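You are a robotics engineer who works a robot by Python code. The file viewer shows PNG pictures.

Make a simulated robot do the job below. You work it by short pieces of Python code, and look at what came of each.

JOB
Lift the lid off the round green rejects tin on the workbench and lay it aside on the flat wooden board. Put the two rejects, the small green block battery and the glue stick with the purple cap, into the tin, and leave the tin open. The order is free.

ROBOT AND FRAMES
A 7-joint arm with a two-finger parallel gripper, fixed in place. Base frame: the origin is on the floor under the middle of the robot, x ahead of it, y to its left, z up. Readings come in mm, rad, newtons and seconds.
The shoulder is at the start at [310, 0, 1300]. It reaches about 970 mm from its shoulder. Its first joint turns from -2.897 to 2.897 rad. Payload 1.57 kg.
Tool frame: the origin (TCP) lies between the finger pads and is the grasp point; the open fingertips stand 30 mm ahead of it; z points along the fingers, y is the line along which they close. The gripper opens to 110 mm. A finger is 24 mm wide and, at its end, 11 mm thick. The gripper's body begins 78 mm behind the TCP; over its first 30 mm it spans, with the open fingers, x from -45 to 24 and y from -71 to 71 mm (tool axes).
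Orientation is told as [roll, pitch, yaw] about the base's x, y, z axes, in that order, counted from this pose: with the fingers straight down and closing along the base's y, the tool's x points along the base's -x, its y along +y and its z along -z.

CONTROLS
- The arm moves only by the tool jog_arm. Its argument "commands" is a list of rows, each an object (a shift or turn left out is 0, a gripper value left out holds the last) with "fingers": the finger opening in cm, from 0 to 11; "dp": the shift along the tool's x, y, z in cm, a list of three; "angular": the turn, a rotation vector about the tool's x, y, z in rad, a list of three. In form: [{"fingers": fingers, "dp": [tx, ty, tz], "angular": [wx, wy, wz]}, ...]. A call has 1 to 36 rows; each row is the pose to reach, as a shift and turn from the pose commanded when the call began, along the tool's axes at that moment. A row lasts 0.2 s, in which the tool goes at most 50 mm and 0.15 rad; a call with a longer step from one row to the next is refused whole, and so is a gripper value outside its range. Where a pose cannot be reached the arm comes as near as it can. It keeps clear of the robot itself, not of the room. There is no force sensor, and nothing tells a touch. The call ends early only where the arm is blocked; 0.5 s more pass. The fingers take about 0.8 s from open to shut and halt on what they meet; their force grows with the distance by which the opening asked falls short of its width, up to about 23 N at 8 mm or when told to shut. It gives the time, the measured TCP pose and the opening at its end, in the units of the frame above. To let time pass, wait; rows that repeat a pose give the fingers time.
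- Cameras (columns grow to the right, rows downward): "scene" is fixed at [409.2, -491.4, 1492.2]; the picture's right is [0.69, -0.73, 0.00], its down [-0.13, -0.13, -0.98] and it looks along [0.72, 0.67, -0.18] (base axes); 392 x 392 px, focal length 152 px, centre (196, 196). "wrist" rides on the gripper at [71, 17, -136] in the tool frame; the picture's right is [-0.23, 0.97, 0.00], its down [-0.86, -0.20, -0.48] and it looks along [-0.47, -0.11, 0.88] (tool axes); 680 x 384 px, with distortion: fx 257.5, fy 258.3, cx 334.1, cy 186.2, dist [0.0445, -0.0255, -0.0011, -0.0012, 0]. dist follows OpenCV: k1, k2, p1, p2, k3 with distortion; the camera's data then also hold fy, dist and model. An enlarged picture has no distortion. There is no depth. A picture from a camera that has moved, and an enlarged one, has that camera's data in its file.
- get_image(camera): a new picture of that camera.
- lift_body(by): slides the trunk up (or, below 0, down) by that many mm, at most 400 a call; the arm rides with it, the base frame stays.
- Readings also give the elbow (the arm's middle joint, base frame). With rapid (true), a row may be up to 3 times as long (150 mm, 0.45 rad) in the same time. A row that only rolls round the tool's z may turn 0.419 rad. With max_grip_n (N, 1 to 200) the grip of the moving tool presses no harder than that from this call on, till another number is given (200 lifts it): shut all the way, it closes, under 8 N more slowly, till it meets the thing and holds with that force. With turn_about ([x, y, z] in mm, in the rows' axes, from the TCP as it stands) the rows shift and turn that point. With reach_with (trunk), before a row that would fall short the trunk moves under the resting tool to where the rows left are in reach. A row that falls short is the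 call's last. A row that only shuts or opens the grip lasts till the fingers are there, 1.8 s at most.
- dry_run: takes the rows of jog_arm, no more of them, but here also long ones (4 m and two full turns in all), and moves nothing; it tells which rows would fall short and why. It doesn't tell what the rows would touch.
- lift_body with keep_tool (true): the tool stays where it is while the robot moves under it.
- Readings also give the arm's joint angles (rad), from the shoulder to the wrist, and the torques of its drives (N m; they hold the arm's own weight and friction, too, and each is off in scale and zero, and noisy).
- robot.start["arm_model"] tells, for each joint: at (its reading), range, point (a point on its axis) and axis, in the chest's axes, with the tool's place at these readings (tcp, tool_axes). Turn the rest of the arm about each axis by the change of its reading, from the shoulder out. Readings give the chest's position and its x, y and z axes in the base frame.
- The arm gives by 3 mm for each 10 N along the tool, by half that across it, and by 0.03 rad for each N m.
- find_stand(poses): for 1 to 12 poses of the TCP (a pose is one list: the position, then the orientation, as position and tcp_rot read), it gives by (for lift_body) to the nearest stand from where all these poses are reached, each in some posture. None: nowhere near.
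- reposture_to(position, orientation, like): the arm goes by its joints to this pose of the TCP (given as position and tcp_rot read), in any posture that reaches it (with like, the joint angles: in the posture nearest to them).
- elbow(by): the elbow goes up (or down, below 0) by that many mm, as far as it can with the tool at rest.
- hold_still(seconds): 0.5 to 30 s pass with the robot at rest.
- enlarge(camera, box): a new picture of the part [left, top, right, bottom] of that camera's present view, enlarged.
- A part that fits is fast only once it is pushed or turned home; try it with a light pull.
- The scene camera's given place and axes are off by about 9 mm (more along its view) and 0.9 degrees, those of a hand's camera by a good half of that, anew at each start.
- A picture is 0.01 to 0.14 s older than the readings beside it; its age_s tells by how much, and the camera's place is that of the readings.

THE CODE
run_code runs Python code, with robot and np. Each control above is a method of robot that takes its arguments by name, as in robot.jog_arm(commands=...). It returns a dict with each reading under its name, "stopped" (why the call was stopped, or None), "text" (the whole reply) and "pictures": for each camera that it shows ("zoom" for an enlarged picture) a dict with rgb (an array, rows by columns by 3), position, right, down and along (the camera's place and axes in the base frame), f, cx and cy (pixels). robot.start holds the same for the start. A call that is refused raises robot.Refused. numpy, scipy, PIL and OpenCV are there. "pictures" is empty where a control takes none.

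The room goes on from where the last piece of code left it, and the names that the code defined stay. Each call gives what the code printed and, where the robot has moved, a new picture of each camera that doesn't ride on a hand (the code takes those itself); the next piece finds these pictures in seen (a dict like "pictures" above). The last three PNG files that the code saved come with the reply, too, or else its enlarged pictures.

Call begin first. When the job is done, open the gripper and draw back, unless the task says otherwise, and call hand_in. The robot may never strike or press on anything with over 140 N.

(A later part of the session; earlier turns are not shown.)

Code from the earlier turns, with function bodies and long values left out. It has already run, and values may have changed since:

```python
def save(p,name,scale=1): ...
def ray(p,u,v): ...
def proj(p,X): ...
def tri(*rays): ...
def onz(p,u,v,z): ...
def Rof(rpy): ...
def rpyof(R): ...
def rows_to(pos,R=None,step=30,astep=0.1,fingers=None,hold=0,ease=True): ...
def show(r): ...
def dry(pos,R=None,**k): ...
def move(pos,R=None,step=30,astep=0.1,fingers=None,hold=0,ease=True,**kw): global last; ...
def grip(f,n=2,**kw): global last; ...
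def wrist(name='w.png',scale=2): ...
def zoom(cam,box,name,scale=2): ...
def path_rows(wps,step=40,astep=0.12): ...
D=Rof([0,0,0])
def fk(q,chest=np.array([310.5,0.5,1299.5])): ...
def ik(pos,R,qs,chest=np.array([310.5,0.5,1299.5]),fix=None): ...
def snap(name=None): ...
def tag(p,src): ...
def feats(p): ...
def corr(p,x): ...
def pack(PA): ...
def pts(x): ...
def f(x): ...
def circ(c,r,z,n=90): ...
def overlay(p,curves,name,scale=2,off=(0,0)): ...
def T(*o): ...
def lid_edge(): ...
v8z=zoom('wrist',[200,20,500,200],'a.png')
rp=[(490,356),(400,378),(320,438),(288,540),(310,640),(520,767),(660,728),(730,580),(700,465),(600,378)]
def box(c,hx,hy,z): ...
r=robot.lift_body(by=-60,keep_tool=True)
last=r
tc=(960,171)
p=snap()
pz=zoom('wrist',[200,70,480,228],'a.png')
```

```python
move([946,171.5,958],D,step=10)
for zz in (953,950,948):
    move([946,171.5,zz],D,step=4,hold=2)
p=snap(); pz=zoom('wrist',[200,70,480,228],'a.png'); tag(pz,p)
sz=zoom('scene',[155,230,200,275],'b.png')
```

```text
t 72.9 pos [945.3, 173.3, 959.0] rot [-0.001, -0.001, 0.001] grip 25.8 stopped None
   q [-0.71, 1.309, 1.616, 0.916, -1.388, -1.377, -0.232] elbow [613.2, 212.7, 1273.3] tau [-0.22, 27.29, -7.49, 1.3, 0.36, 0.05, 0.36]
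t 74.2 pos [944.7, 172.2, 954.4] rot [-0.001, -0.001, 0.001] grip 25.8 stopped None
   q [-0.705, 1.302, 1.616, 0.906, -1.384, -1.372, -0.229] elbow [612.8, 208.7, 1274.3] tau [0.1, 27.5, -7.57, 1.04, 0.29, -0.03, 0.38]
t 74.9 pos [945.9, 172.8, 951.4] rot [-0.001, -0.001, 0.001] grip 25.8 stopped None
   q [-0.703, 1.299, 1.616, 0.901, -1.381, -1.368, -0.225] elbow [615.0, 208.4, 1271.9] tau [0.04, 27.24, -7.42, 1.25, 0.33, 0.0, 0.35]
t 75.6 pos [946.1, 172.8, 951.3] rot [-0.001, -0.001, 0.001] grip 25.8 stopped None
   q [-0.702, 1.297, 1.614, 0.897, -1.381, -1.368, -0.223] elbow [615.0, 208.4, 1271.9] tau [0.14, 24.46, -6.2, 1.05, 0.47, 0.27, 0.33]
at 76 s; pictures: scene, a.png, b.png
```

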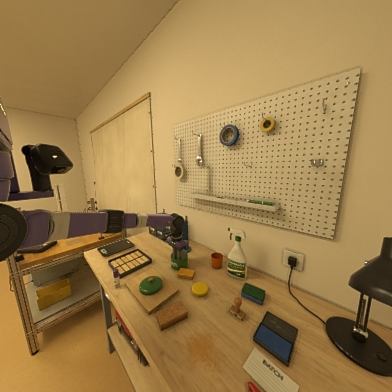

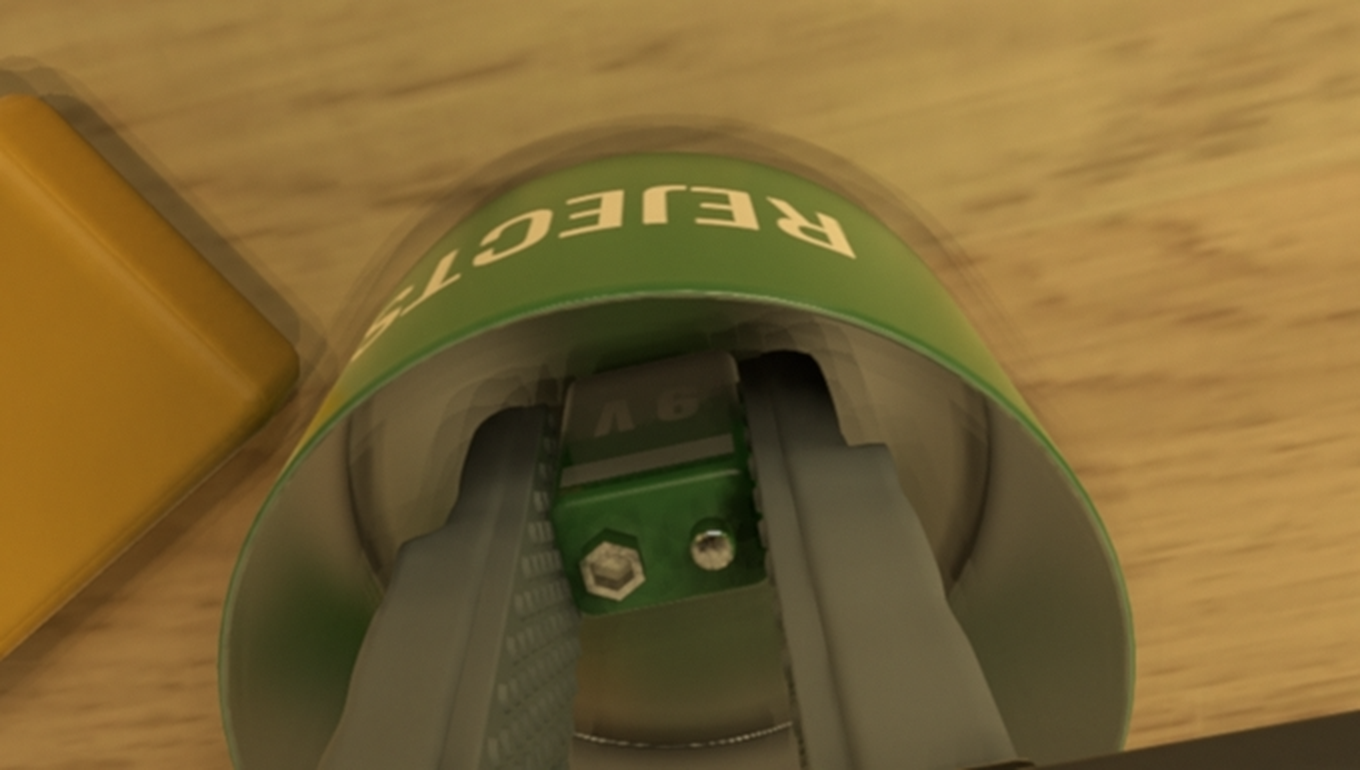

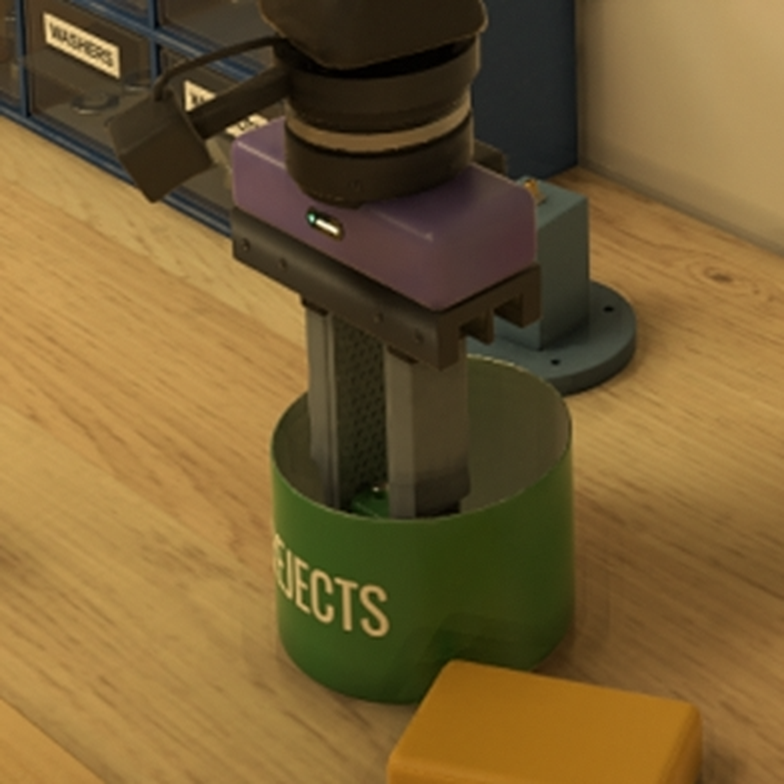

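```python
move([946,171.5,949.5],D,hold=1)
grip(3.6,n=3)
move([946,171.5,990],D,step=8)
move([946,171.5,1070],D,step=20)
p=snap(); pz=zoom('wrist',[200,60,480,218],'a.png'); tag(pz,p)
print(robot.dry_run(commands=path_rows([([946,171.5,1100],D),([631,270,1100],D),([631,270,975],D)]))['text'])
```

```text
t 76.1 pos [946.1, 172.8, 951.3] rot [-0.001, -0.001, 0.001] grip 25.8 stopped None
   q [-0.702, 1.299, 1.614, 0.899, -1.379, -1.368, -0.223] elbow [615.0, 208.4, 1271.9] tau [0.22, 25.99, -7.23, 1.01, 0.32, 0.13, 0.42]
t 77.3 pos [945.1, 172.7, 950.7] rot [-0.001, 0.001, 0.001] grip 35.7 stopped None
   q [-0.702, 1.297, 1.614, 0.895, -1.381, -1.368, -0.222] elbow [615.0, 208.4, 1271.9] tau [0.18, 27.38, -7.39, 1.16, 0.3, -0.03, 0.37]
t 79.2 pos [946.3, 173.6, 991.6] rot [-0.001, 0.001, 0.001] grip 35.7 stopped None
   q [-0.731, 1.361, 1.614, 0.972, -1.421, -1.417, -0.26] elbow [613.9, 222.6, 1293.9] tau [0.31, 27.33, -8.05, 0.74, 0.27, -0.05, 0.4]
t 80.8 pos [944.9, 171.0, 1072.1] rot [-0.001, -0.001, 0.001] grip 35.7 stopped None
   q [-0.763, 1.468, 1.562, 1.063, -1.475, -1.527, -0.302] elbow [609.9, 235.2, 1336.1] tau [0.41, 27.07, -8.78, 0.29, 0.24, -0.08, 0.41]
every row is in reach
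at 81 s; pictures: scene, a.png
```

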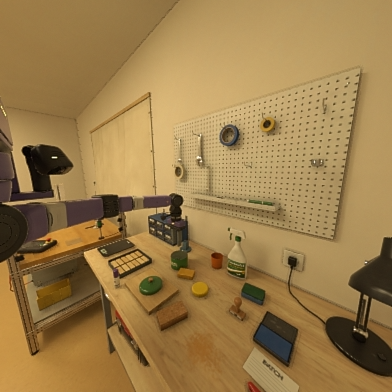

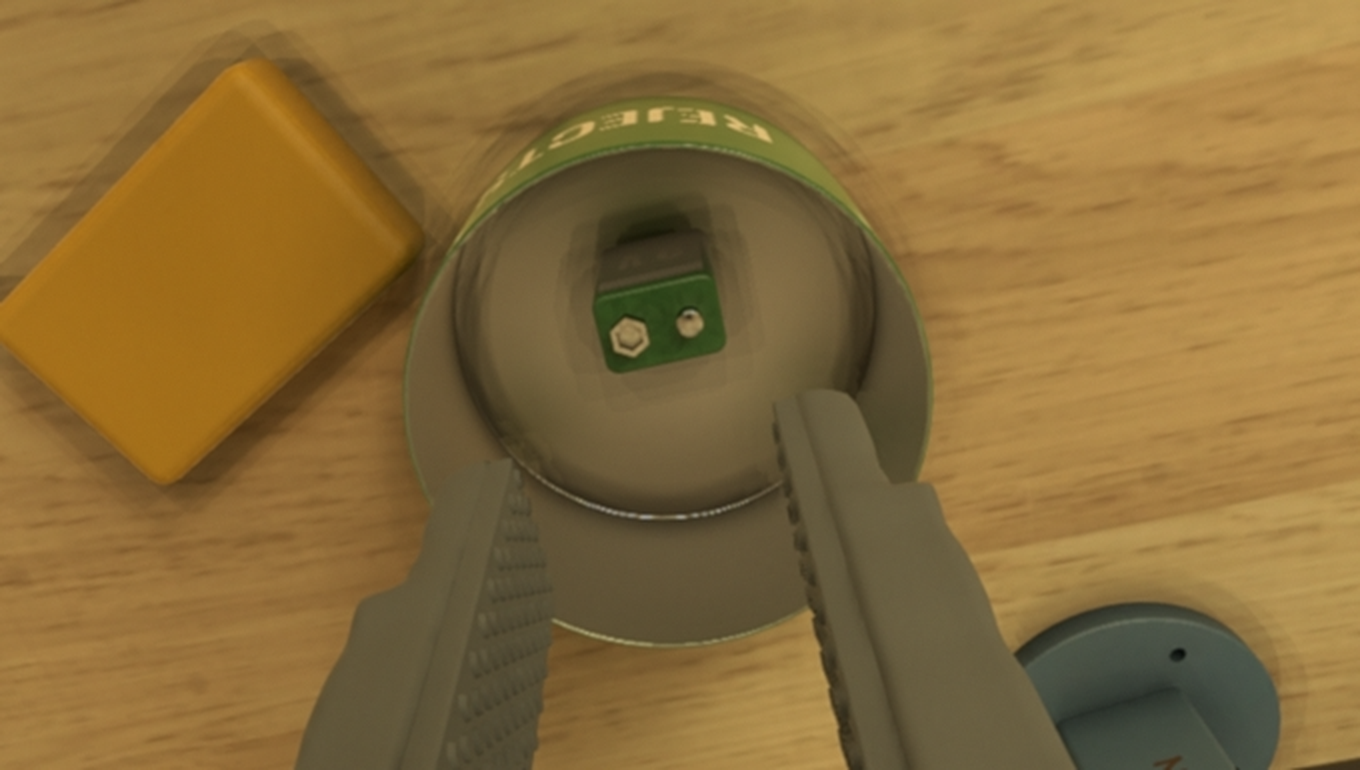

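```python
batz=pz
move([946,171.5,1090],D,fingers=5)
move([631,270,1090],D)
move([631,270,1045],D,step=12)
p=snap(); pz=zoom('wrist',[230,100,450,224],'a.png'); tag(pz,p)
overlay(pz,[circ((631,269.7),12.5,994),circ(last['position'],12.5,994),circ((631,269.7),12,899)],'a.png')
sz=zoom('scene',[92,245,142,295],'b.png')
```

```text
t 81.6 pos [946.5, 172.2, 1090.8] rot [-0.003, 0.001, 0.001] grip 49.7 stopped None
   q [-0.763, 1.489, 1.541, 1.066, -1.485, -1.557, -0.304] elbow [612.4, 234.6, 1344.1] tau [0.51, 27.63, -8.71, 0.34, 0.25, -0.09, 0.4]
t 84.8 pos [630.0, 272.3, 1091.5] rot [-0.003, -0.001, 0.001] grip 49.7 stopped None
   q [-1.681, 1.429, 1.583, 2.121, -1.443, -1.632, -0.44] elbow [307.2, 380.6, 1318.7] tau [-0.35, 19.51, -9.19, 0.83, 0.19, -0.12, 0.41]
t 86.3 pos [630.5, 271.6, 1048.5] rot [-0.003, 0.001, 0.001] grip 49.7 stopped None
   q [-1.681, 1.384, 1.669, 2.1, -1.361, -1.583, -0.428] elbow [309.5, 374.3, 1294.3] tau [0.27, 19.15, -9.49, 1.5, 0.36, 0.03, 0.35]
at 86 s; pictures: scene, a.png, b.png
```

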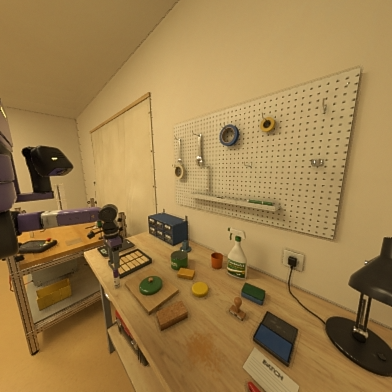

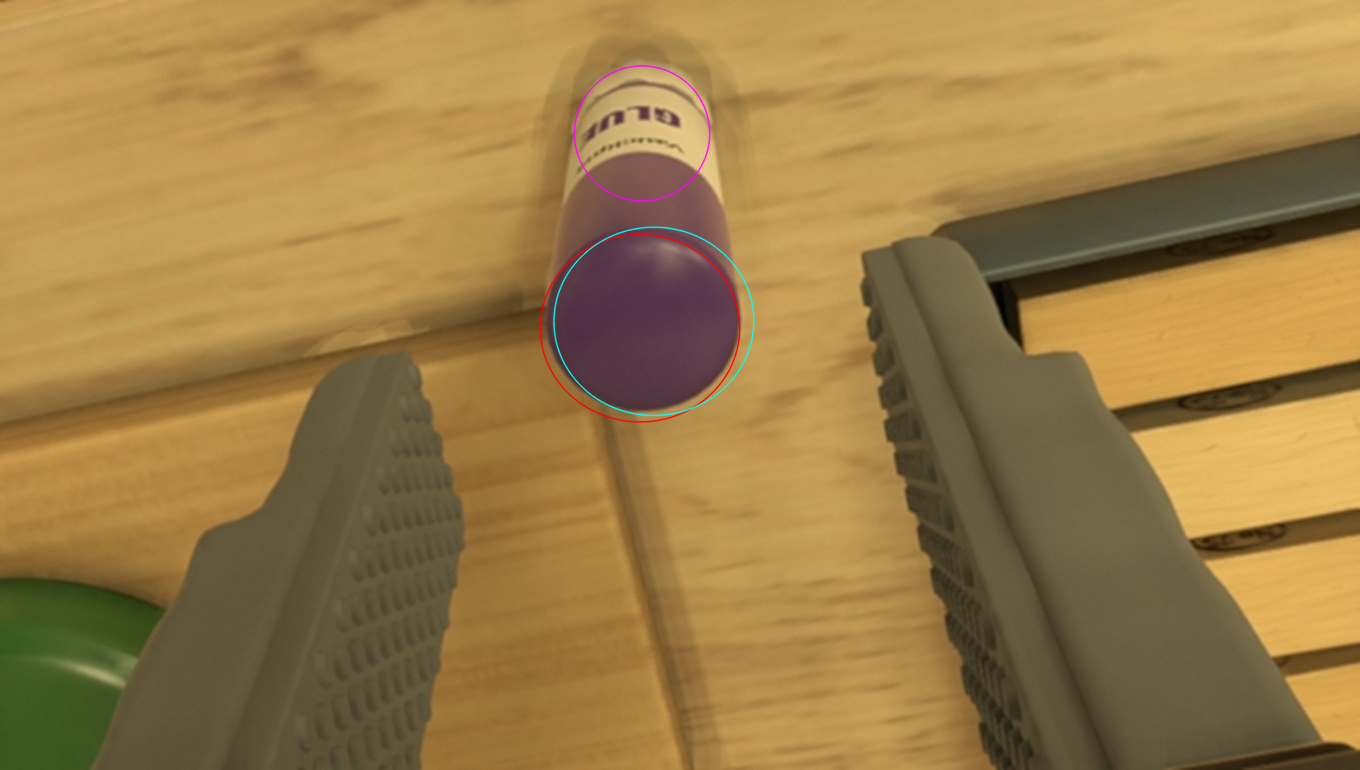

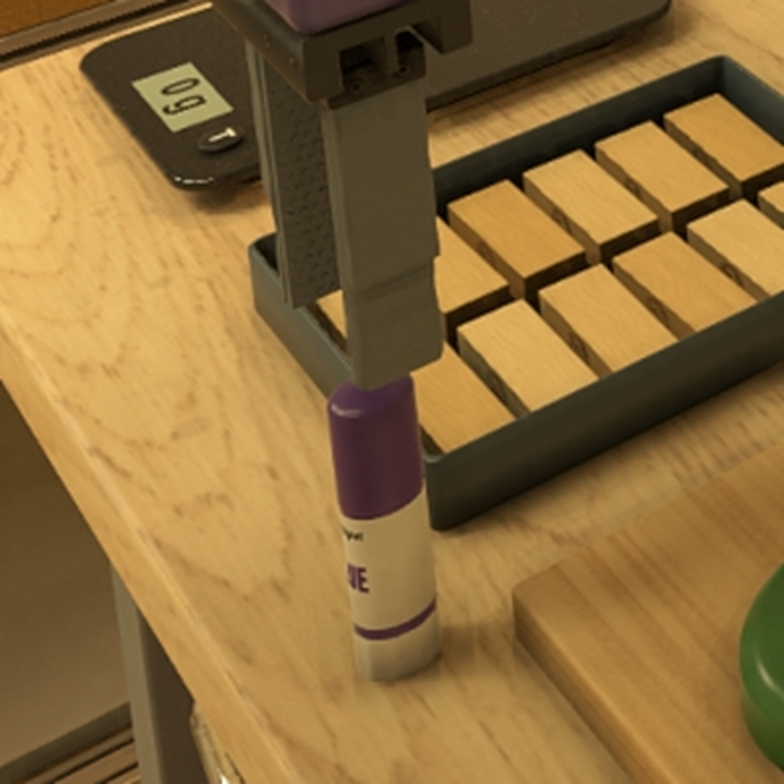

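```python
move([630.5,269,974],D,step=10)
grip(3.4)
p=snap(); pz=zoom('wrist',[230,120,450,244],'a.png'); tag(pz,p)
overlay(pz,[circ(last['position'],12.3,994)],'a.png')
sz=zoom('scene',[92,245,142,295],'b.png')
```

```text
t 88.7 pos [628.4, 268.9, 975.1] rot [-0.003, -0.001, 0.001] grip 49.7 stopped None
   q [-1.688, 1.283, 1.803, 2.035, -1.21, -1.501, -0.396] elbow [299.3, 363.1, 1255.7] tau [0.38, 18.57, -9.04, 2.39, 0.32, 0.0, 0.36]
t 89.7 pos [628.2, 269.1, 975.3] rot [-0.003, 0.002, 0.001] grip 33.7 stopped None
   q [-1.688, 1.283, 1.801, 2.033, -1.213, -1.501, -0.393] elbow [299.3, 363.1, 1255.7] tau [0.05, 18.3, -9.04, 2.54, 0.33, 0.06, 0.39]
at 90 s; pictures: scene, a.png, b.png
```

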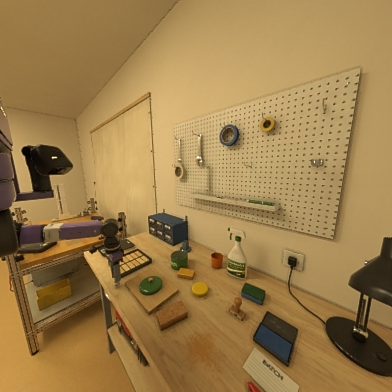

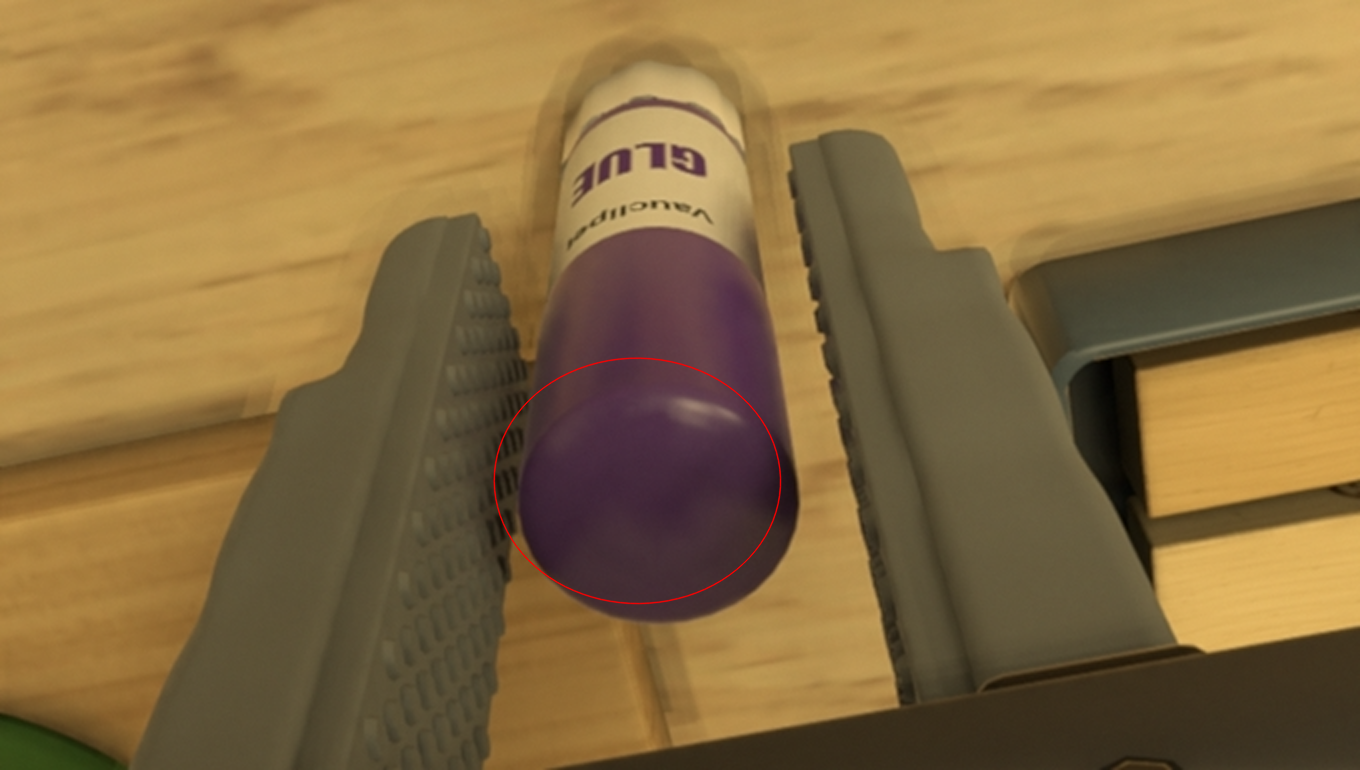

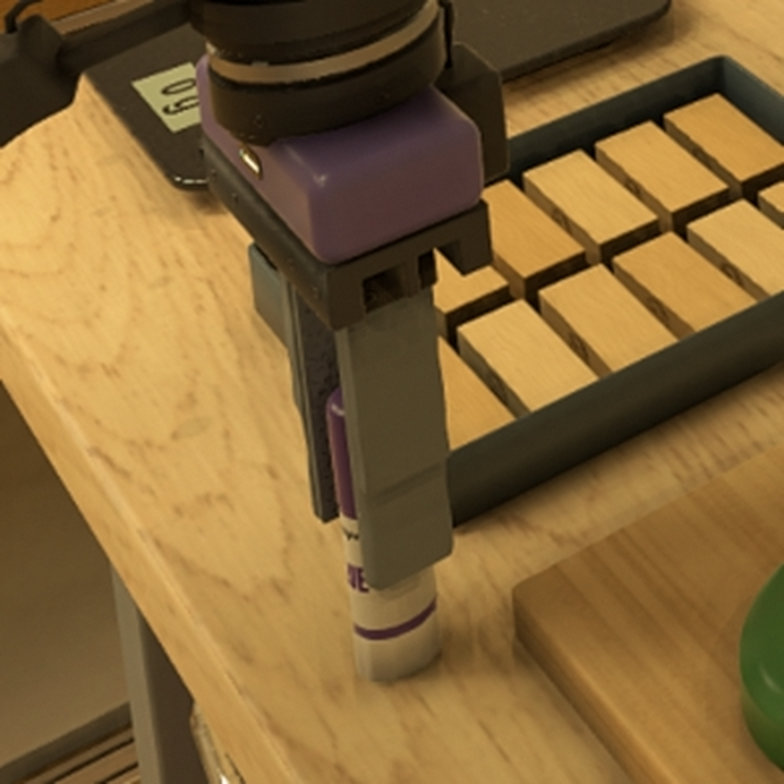

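```python
move([632.5,270,974],D,hold=2)
grip(0,n=3,max_grip_n=14)
glue_g=np.array(last['position'])
move([632.5,270,1000],D,step=8)
p=snap(); pz=zoom('wrist',[230,120,450,244],'a.png'); tag(pz,p)
sz=zoom('scene',[92,245,142,295],'b.png')
print(robot.dry_run(commands=path_rows([([632.5,270,1090],D),([980,171.5,1090],D),([980,171.5,972],D)]))['text'])
```

```text
t 90.4 pos [630.9, 270.8, 977.3] rot [-0.003, 0.002, 0.001] grip 33.7 stopped None
   q [-1.682, 1.283, 1.798, 2.028, -1.216, -1.503, -0.393] elbow [307.8, 364.3, 1256.5] tau [0.06, 18.4, -9.01, 2.7, 0.35, 0.02, 0.35]
t 91.6 pos [630.8, 270.6, 976.9] rot [0.0, -0.003, 0.002] grip 24.3 stopped None
   q [-1.686, 1.281, 1.799, 2.033, -1.208, -1.499, -0.394] elbow [304.3, 366.2, 1253.3] tau [0.16, 18.52, -8.77, 2.32, 0.26, -0.06, 0.38]
t 93.6 pos [631.7, 270.6, 1002.6] rot [-0.002, -0.003, 0.002] grip 23.9 stopped None
   q [-1.684, 1.312, 1.749, 2.059, -1.258, -1.536, -0.405] elbow [301.6, 369.4, 1266.1] tau [0.3, 19.09, -9.59, 2.25, 0.3, -0.05, 0.35]
every row is in reach
at 94 s; pictures: scene, a.png, b.png
```

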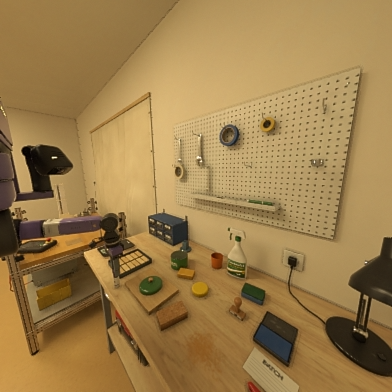

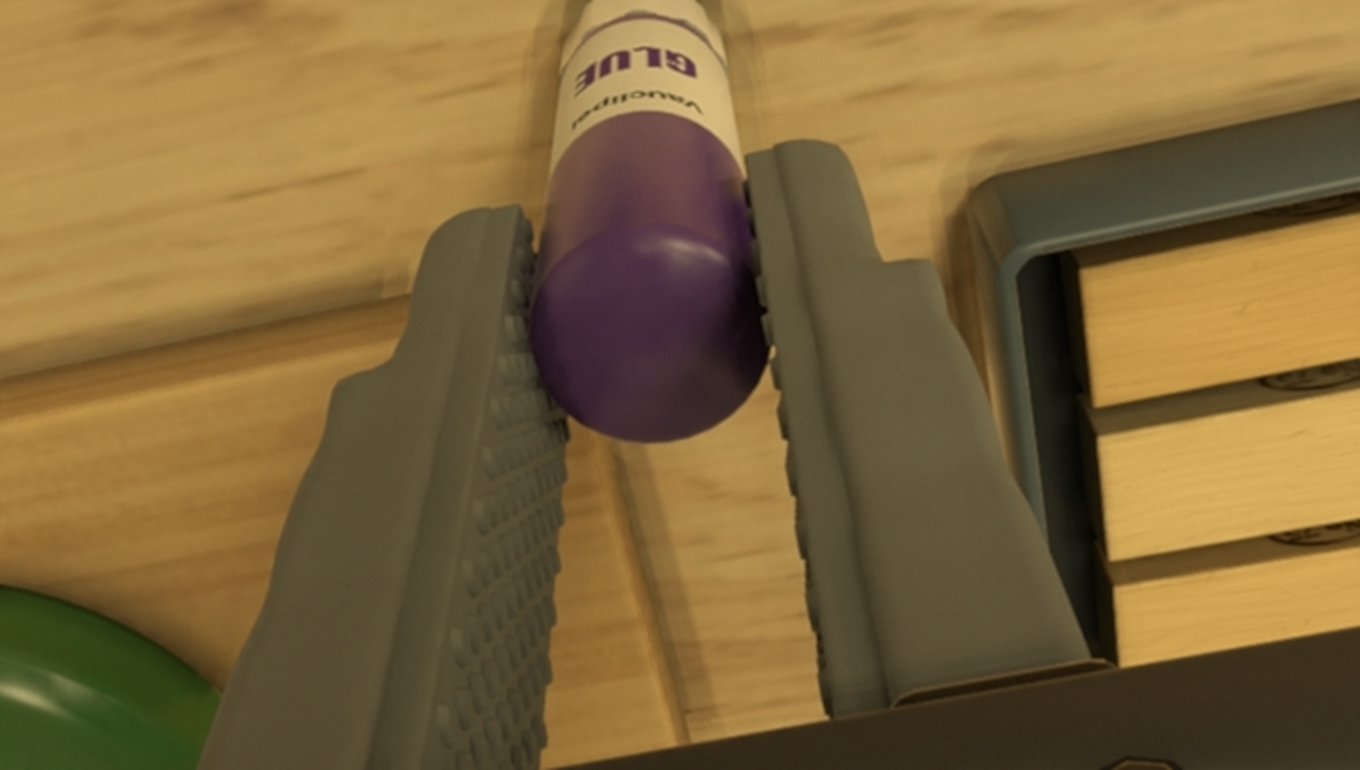

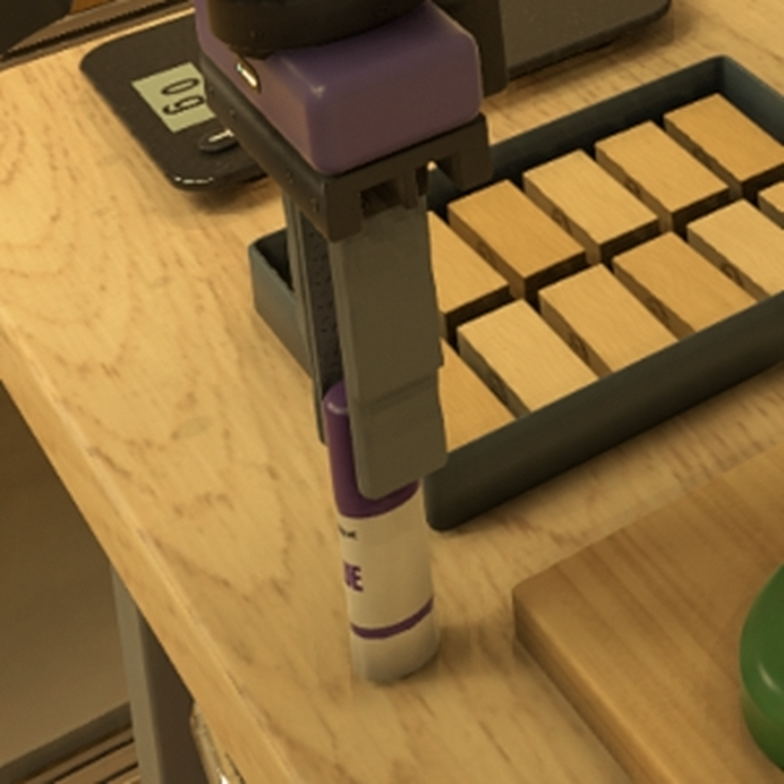

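```python
r=robot.hold_still(seconds=1.0); last=r; show(r)
pz=zoom('wrist',[230,90,450,214],'a.png')
sz=zoom('scene',[102,262,132,292],'b.png')
```

```text
t 94.6 pos [631.7, 270.6, 1002.6] rot [-0.002, -0.003, 0.002] grip 23.9 stopped None
   q [-1.684, 1.312, 1.749, 2.059, -1.258, -1.536, -0.405] elbow [301.6, 369.4, 1266.1] tau [0.22, 19.01, -9.35, 2.15, 0.32, -0.02, 0.38]
at 95 s; pictures: scene, a.png, b.png
```

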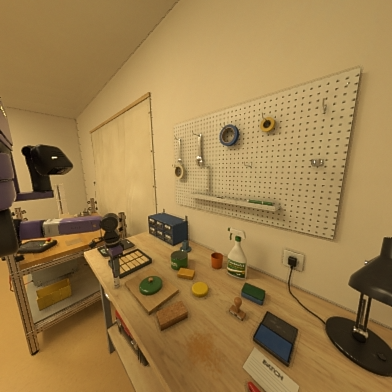

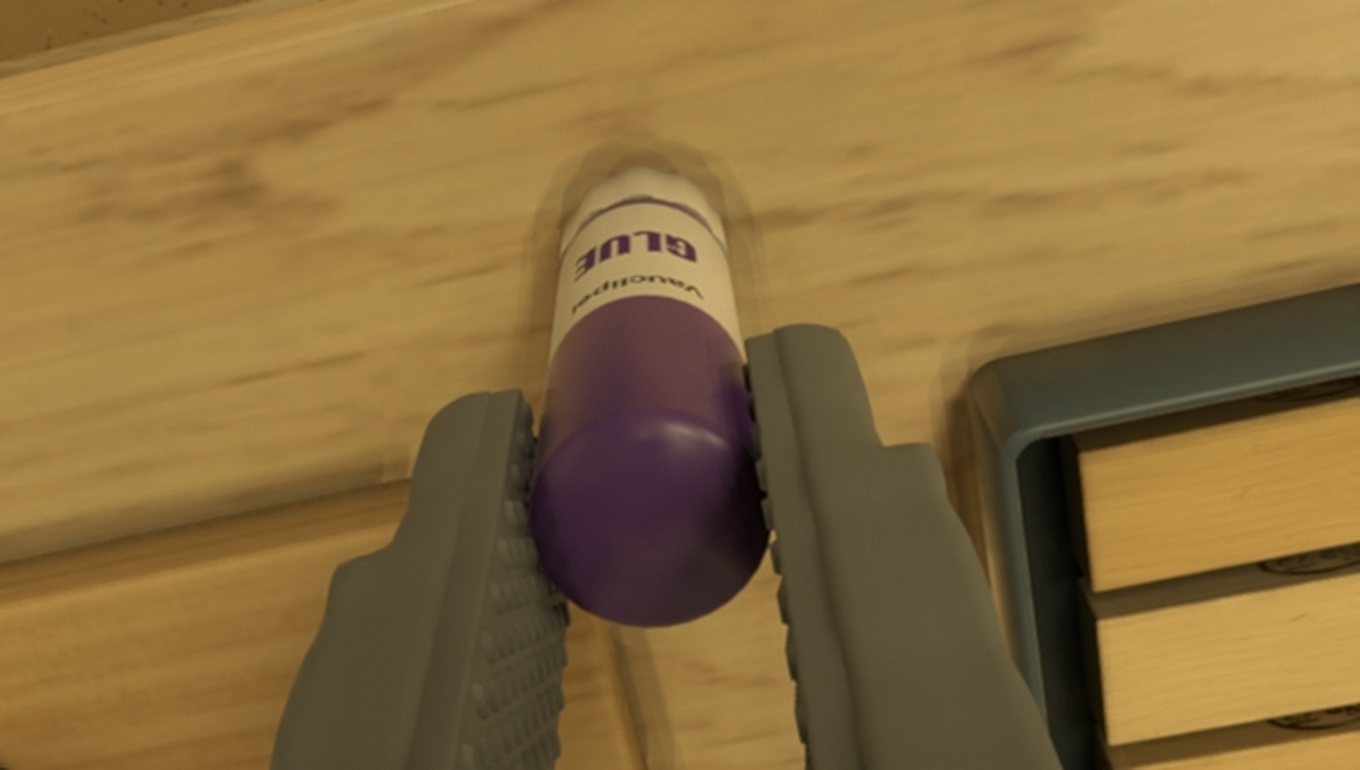

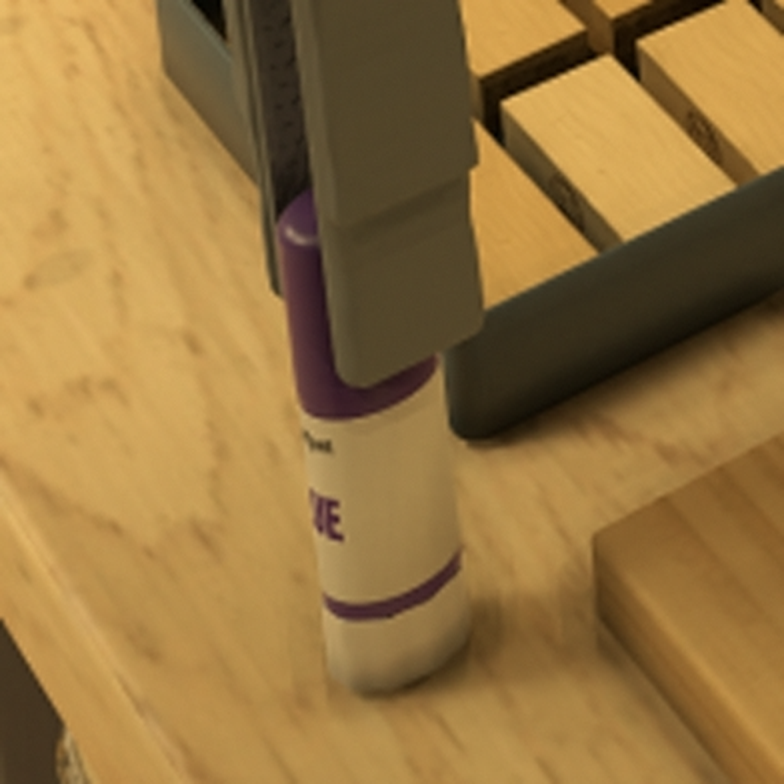

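```python
grip(3.8,n=3,max_grip_n=200)
p=snap(); pz=zoom('wrist',[230,90,450,214],'a.png'); tag(pz,p)
overlay(pz,[circ(last['position'],12.2,994),circ(last['position'],12,899)],'a.png')
sz=zoom('scene',[102,262,132,292],'b.png')
```

```text
t 95.6 pos [631.9, 270.6, 1003.0] rot [-0.002, -0.001, 0.002] grip 37.8 stopped None
   q [-1.681, 1.328, 1.756, 2.059, -1.269, -1.524, -0.41] elbow [308.4, 372.2, 1273.0] tau [0.13, 18.35, -9.36, 2.06, 0.27, -0.03, 0.41]
at 96 s; pictures: scene, a.png, b.png
```

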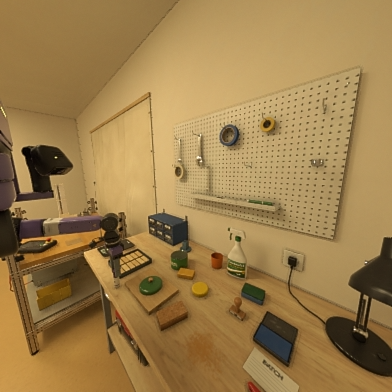

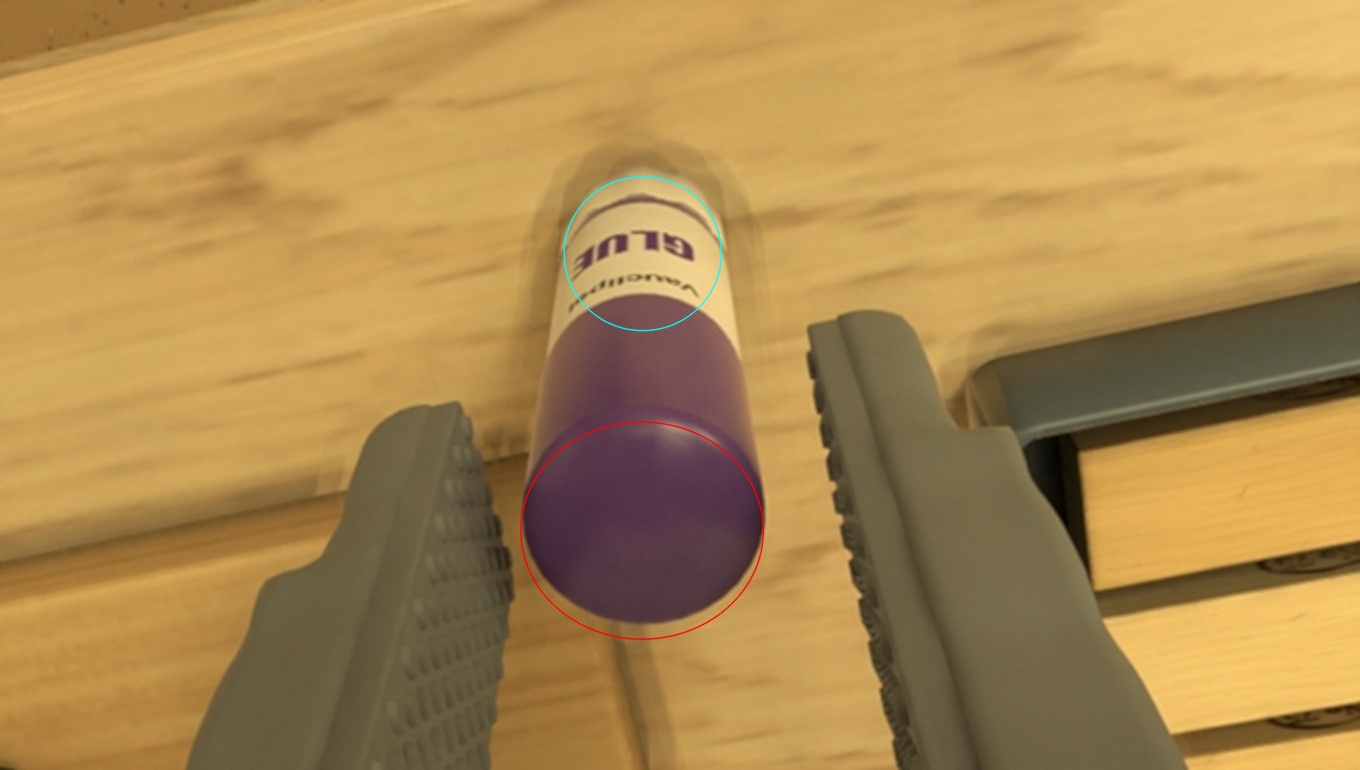

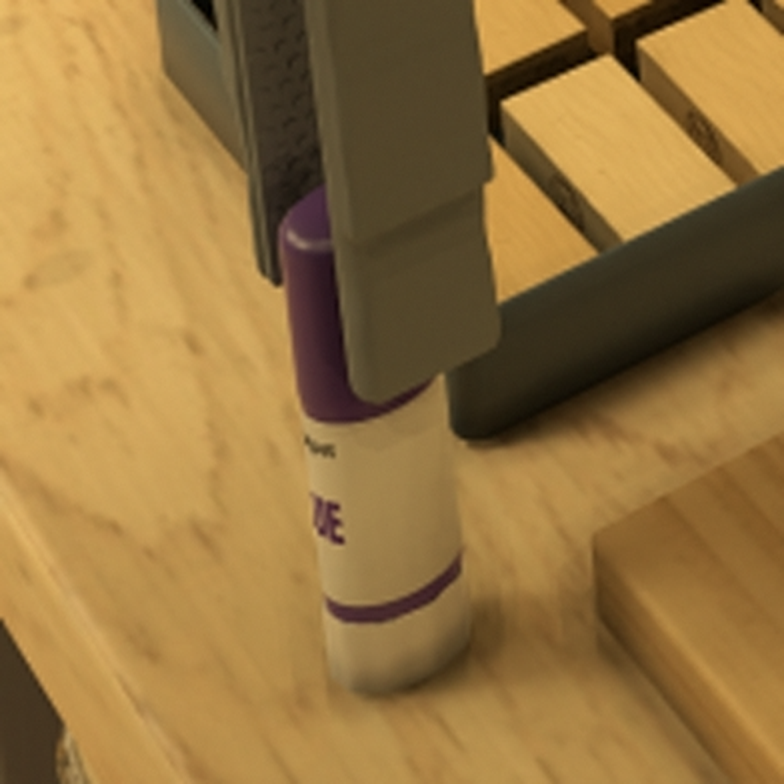

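```python
move([632,270,975],D,step=7,fingers=3.8)
grip(0,n=6)
r=robot.hold_still(seconds=0.8); last=r; show(r)
glue_g=np.array(last['position'])
pa=zoom('wrist',[230,110,450,234],'a0.png')
move([632,270,984],D,step=3,fingers=0)
pb=zoom('wrist',[230,110,450,234],'a.png')
sz=zoom('scene',[102,262,132,292],'b.png')
```

```text
t 97.2 pos [631.7, 271.5, 977.6] rot [-0.002, -0.003, 0.002] grip 37.8 stopped None
   q [-1.682, 1.292, 1.798, 2.032, -1.218, -1.496, -0.394] elbow [306.1, 364.2, 1263.4] tau [0.11, 18.4, -8.97, 2.1, 0.36, 0.04, 0.42]
t 99.1 pos [631.5, 271.6, 978.1] rot [0.0, 0.001, 0.002] grip 23.7 stopped None
   q [-1.681, 1.293, 1.798, 2.032, -1.22, -1.499, -0.396] elbow [307.9, 366.5, 1263.3] tau [0.2, 18.53, -8.6, 2.3, 0.19, -0.09, 0.37]
t 99.9 pos [631.5, 271.6, 978.1] rot [0.0, 0.001, 0.002] grip 23.7 stopped None
   q [-1.681, 1.293, 1.798, 2.032, -1.22, -1.499, -0.396] elbow [307.9, 366.5, 1263.3] tau [0.44, 18.5, -8.72, 2.31, 0.22, -0.08, 0.36]
t 101.2 pos [631.2, 270.8, 985.8] rot [0.0, 0.002, 0.002] grip 23.7 stopped None
   q [-1.681, 1.302, 1.782, 2.042, -1.236, -1.511, -0.401] elbow [306.6, 366.9, 1262.8] tau [0.48, 19.09, -9.47, 2.42, 0.24, -0.07, 0.37]
at 101 s; pictures: scene, a0.png, a.png, b.png
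```

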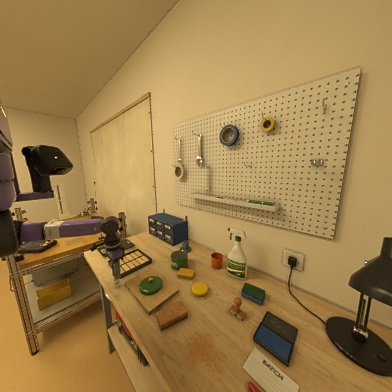

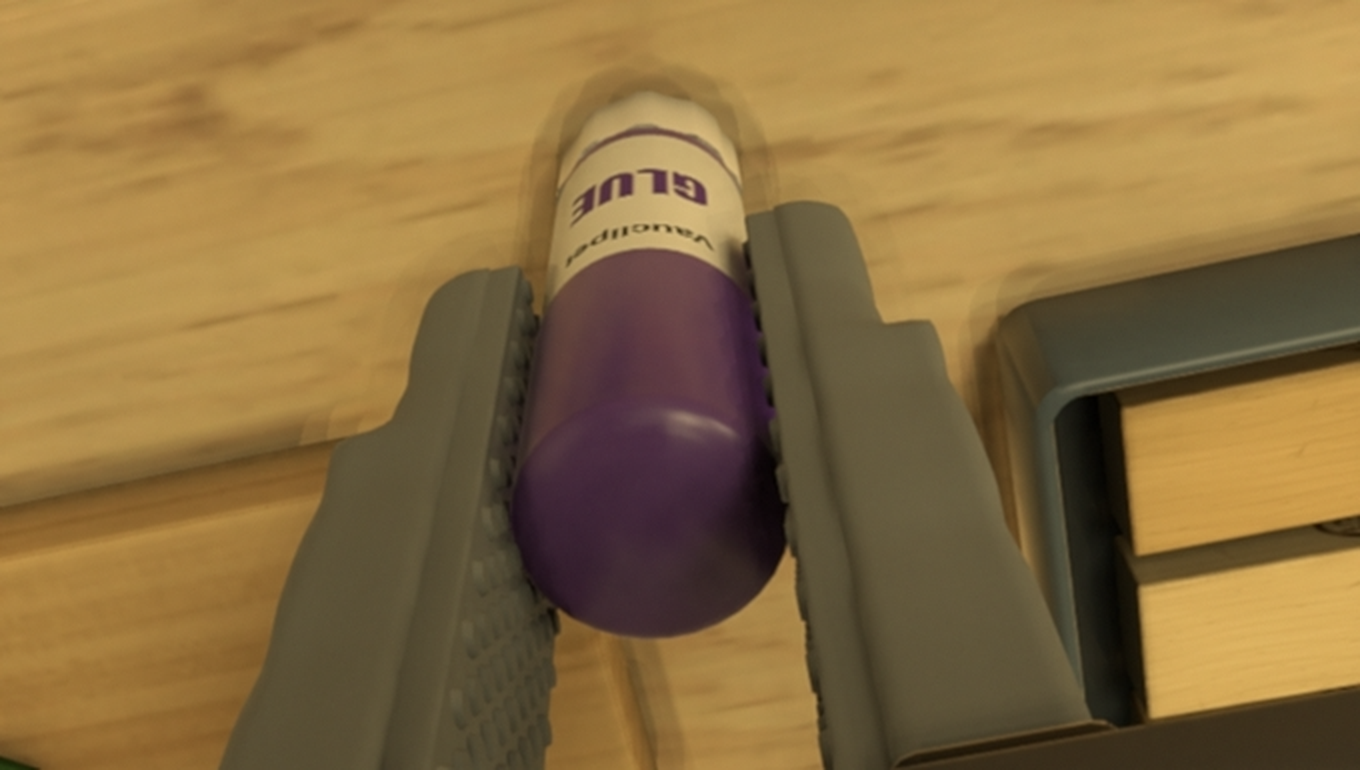

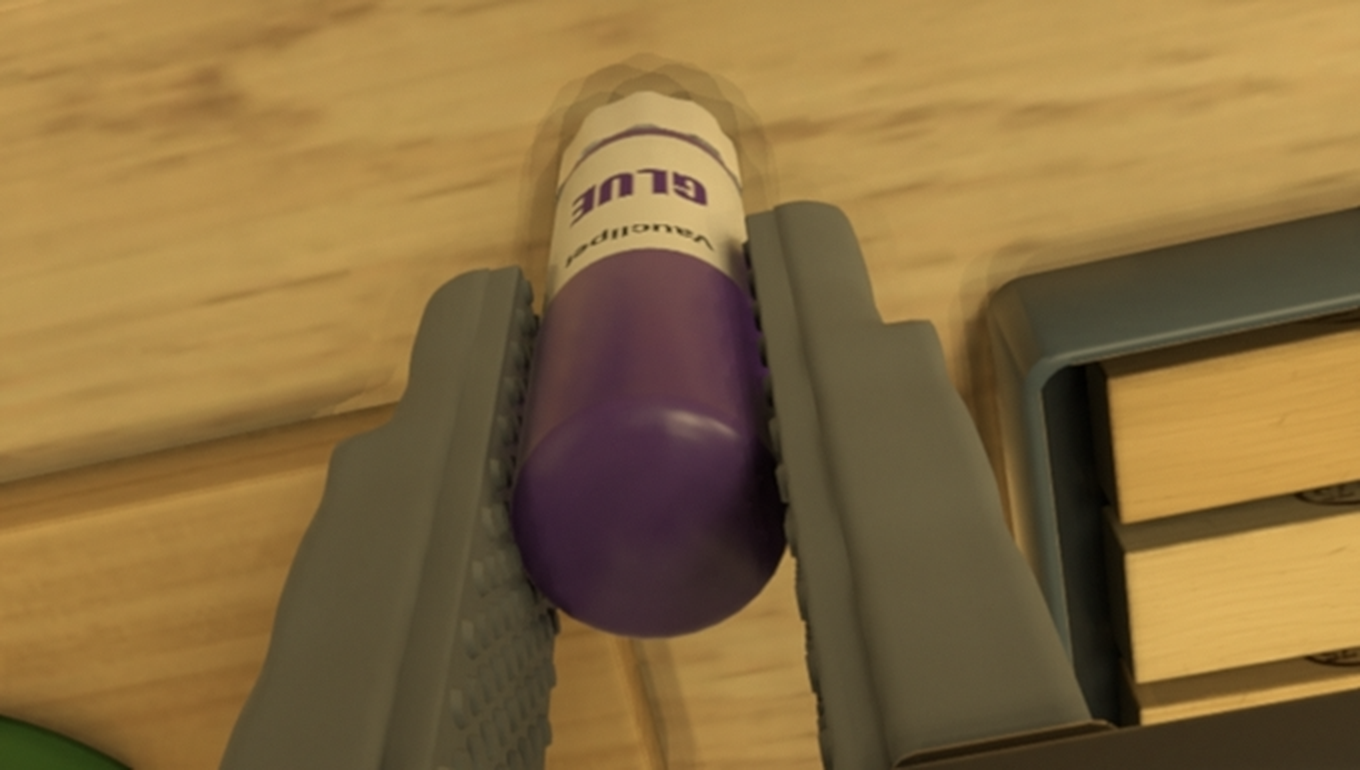

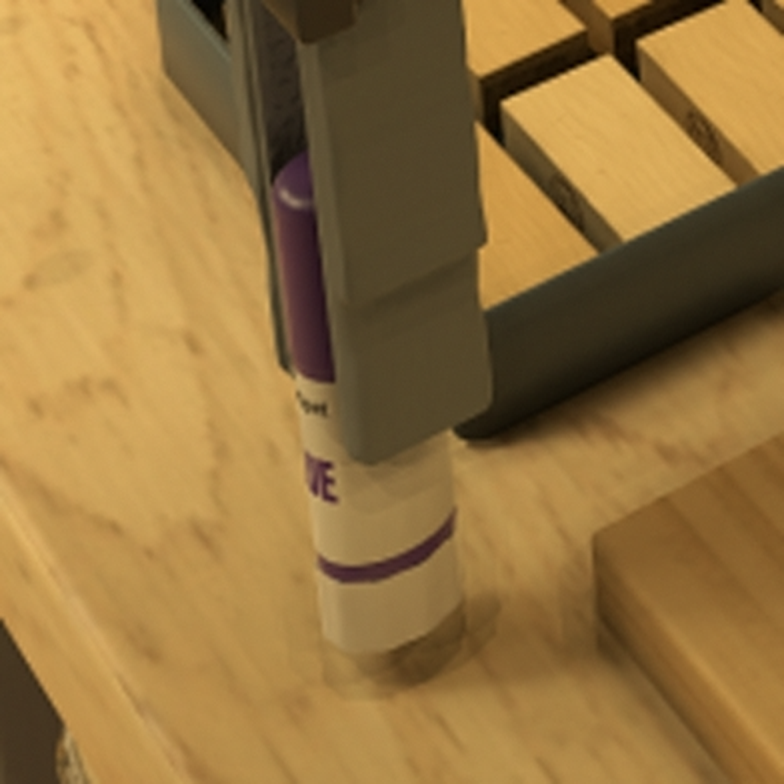

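```python
move([632,270,1090],D,step=15,fingers=0)
pb=zoom('wrist',[230,110,450,234],'a0.png')
move([980,171,1090],D,step=22,fingers=0)
move([980,171,1062],D,step=10,fingers=0)
p=snap(); pz=zoom('wrist',[200,50,480,208],'a.png'); tag(pz,p)
overlay(pz,[circ(tc,52,970),box(last['position'],12,29,970),circ(last['position'],12.2,903),box((946,172.5),8.5,13,949)],'a.png')
sz=zoom('scene',[155,225,205,275],'b.png')
```

```text
t 103.8 pos [631.3, 272.4, 1093.4] rot [0.0, 0.002, 0.002] grip 23.7 stopped None
   q [-1.674, 1.429, 1.581, 2.112, -1.443, -1.635, -0.438] elbow [310.6, 379.6, 1317.8] tau [-0.16, 19.36, -9.73, 1.28, 0.24, 0.04, 0.4]
t 108.0 pos [979.1, 170.8, 1092.8] rot [0.0, 0.002, 0.002] grip 23.7 stopped None
   q [-0.632, 1.468, 1.454, 0.82, -1.415, -1.587, -0.183] elbow [638.9, 192.5, 1338.3] tau [-0.38, 28.91, -7.22, 1.17, 0.4, 0.06, 0.34]
t 110.1 pos [978.8, 172.7, 1063.7] rot [0.0, 0.002, 0.002] grip 23.7 stopped None
   q [-0.625, 1.426, 1.459, 0.799, -1.388, -1.55, -0.169] elbow [641.0, 192.7, 1322.5] tau [0.72, 28.93, -7.34, 1.1, 0.21, -0.12, 0.39]
at 110 s; pictures: scene, a0.png, a.png, b.png
```

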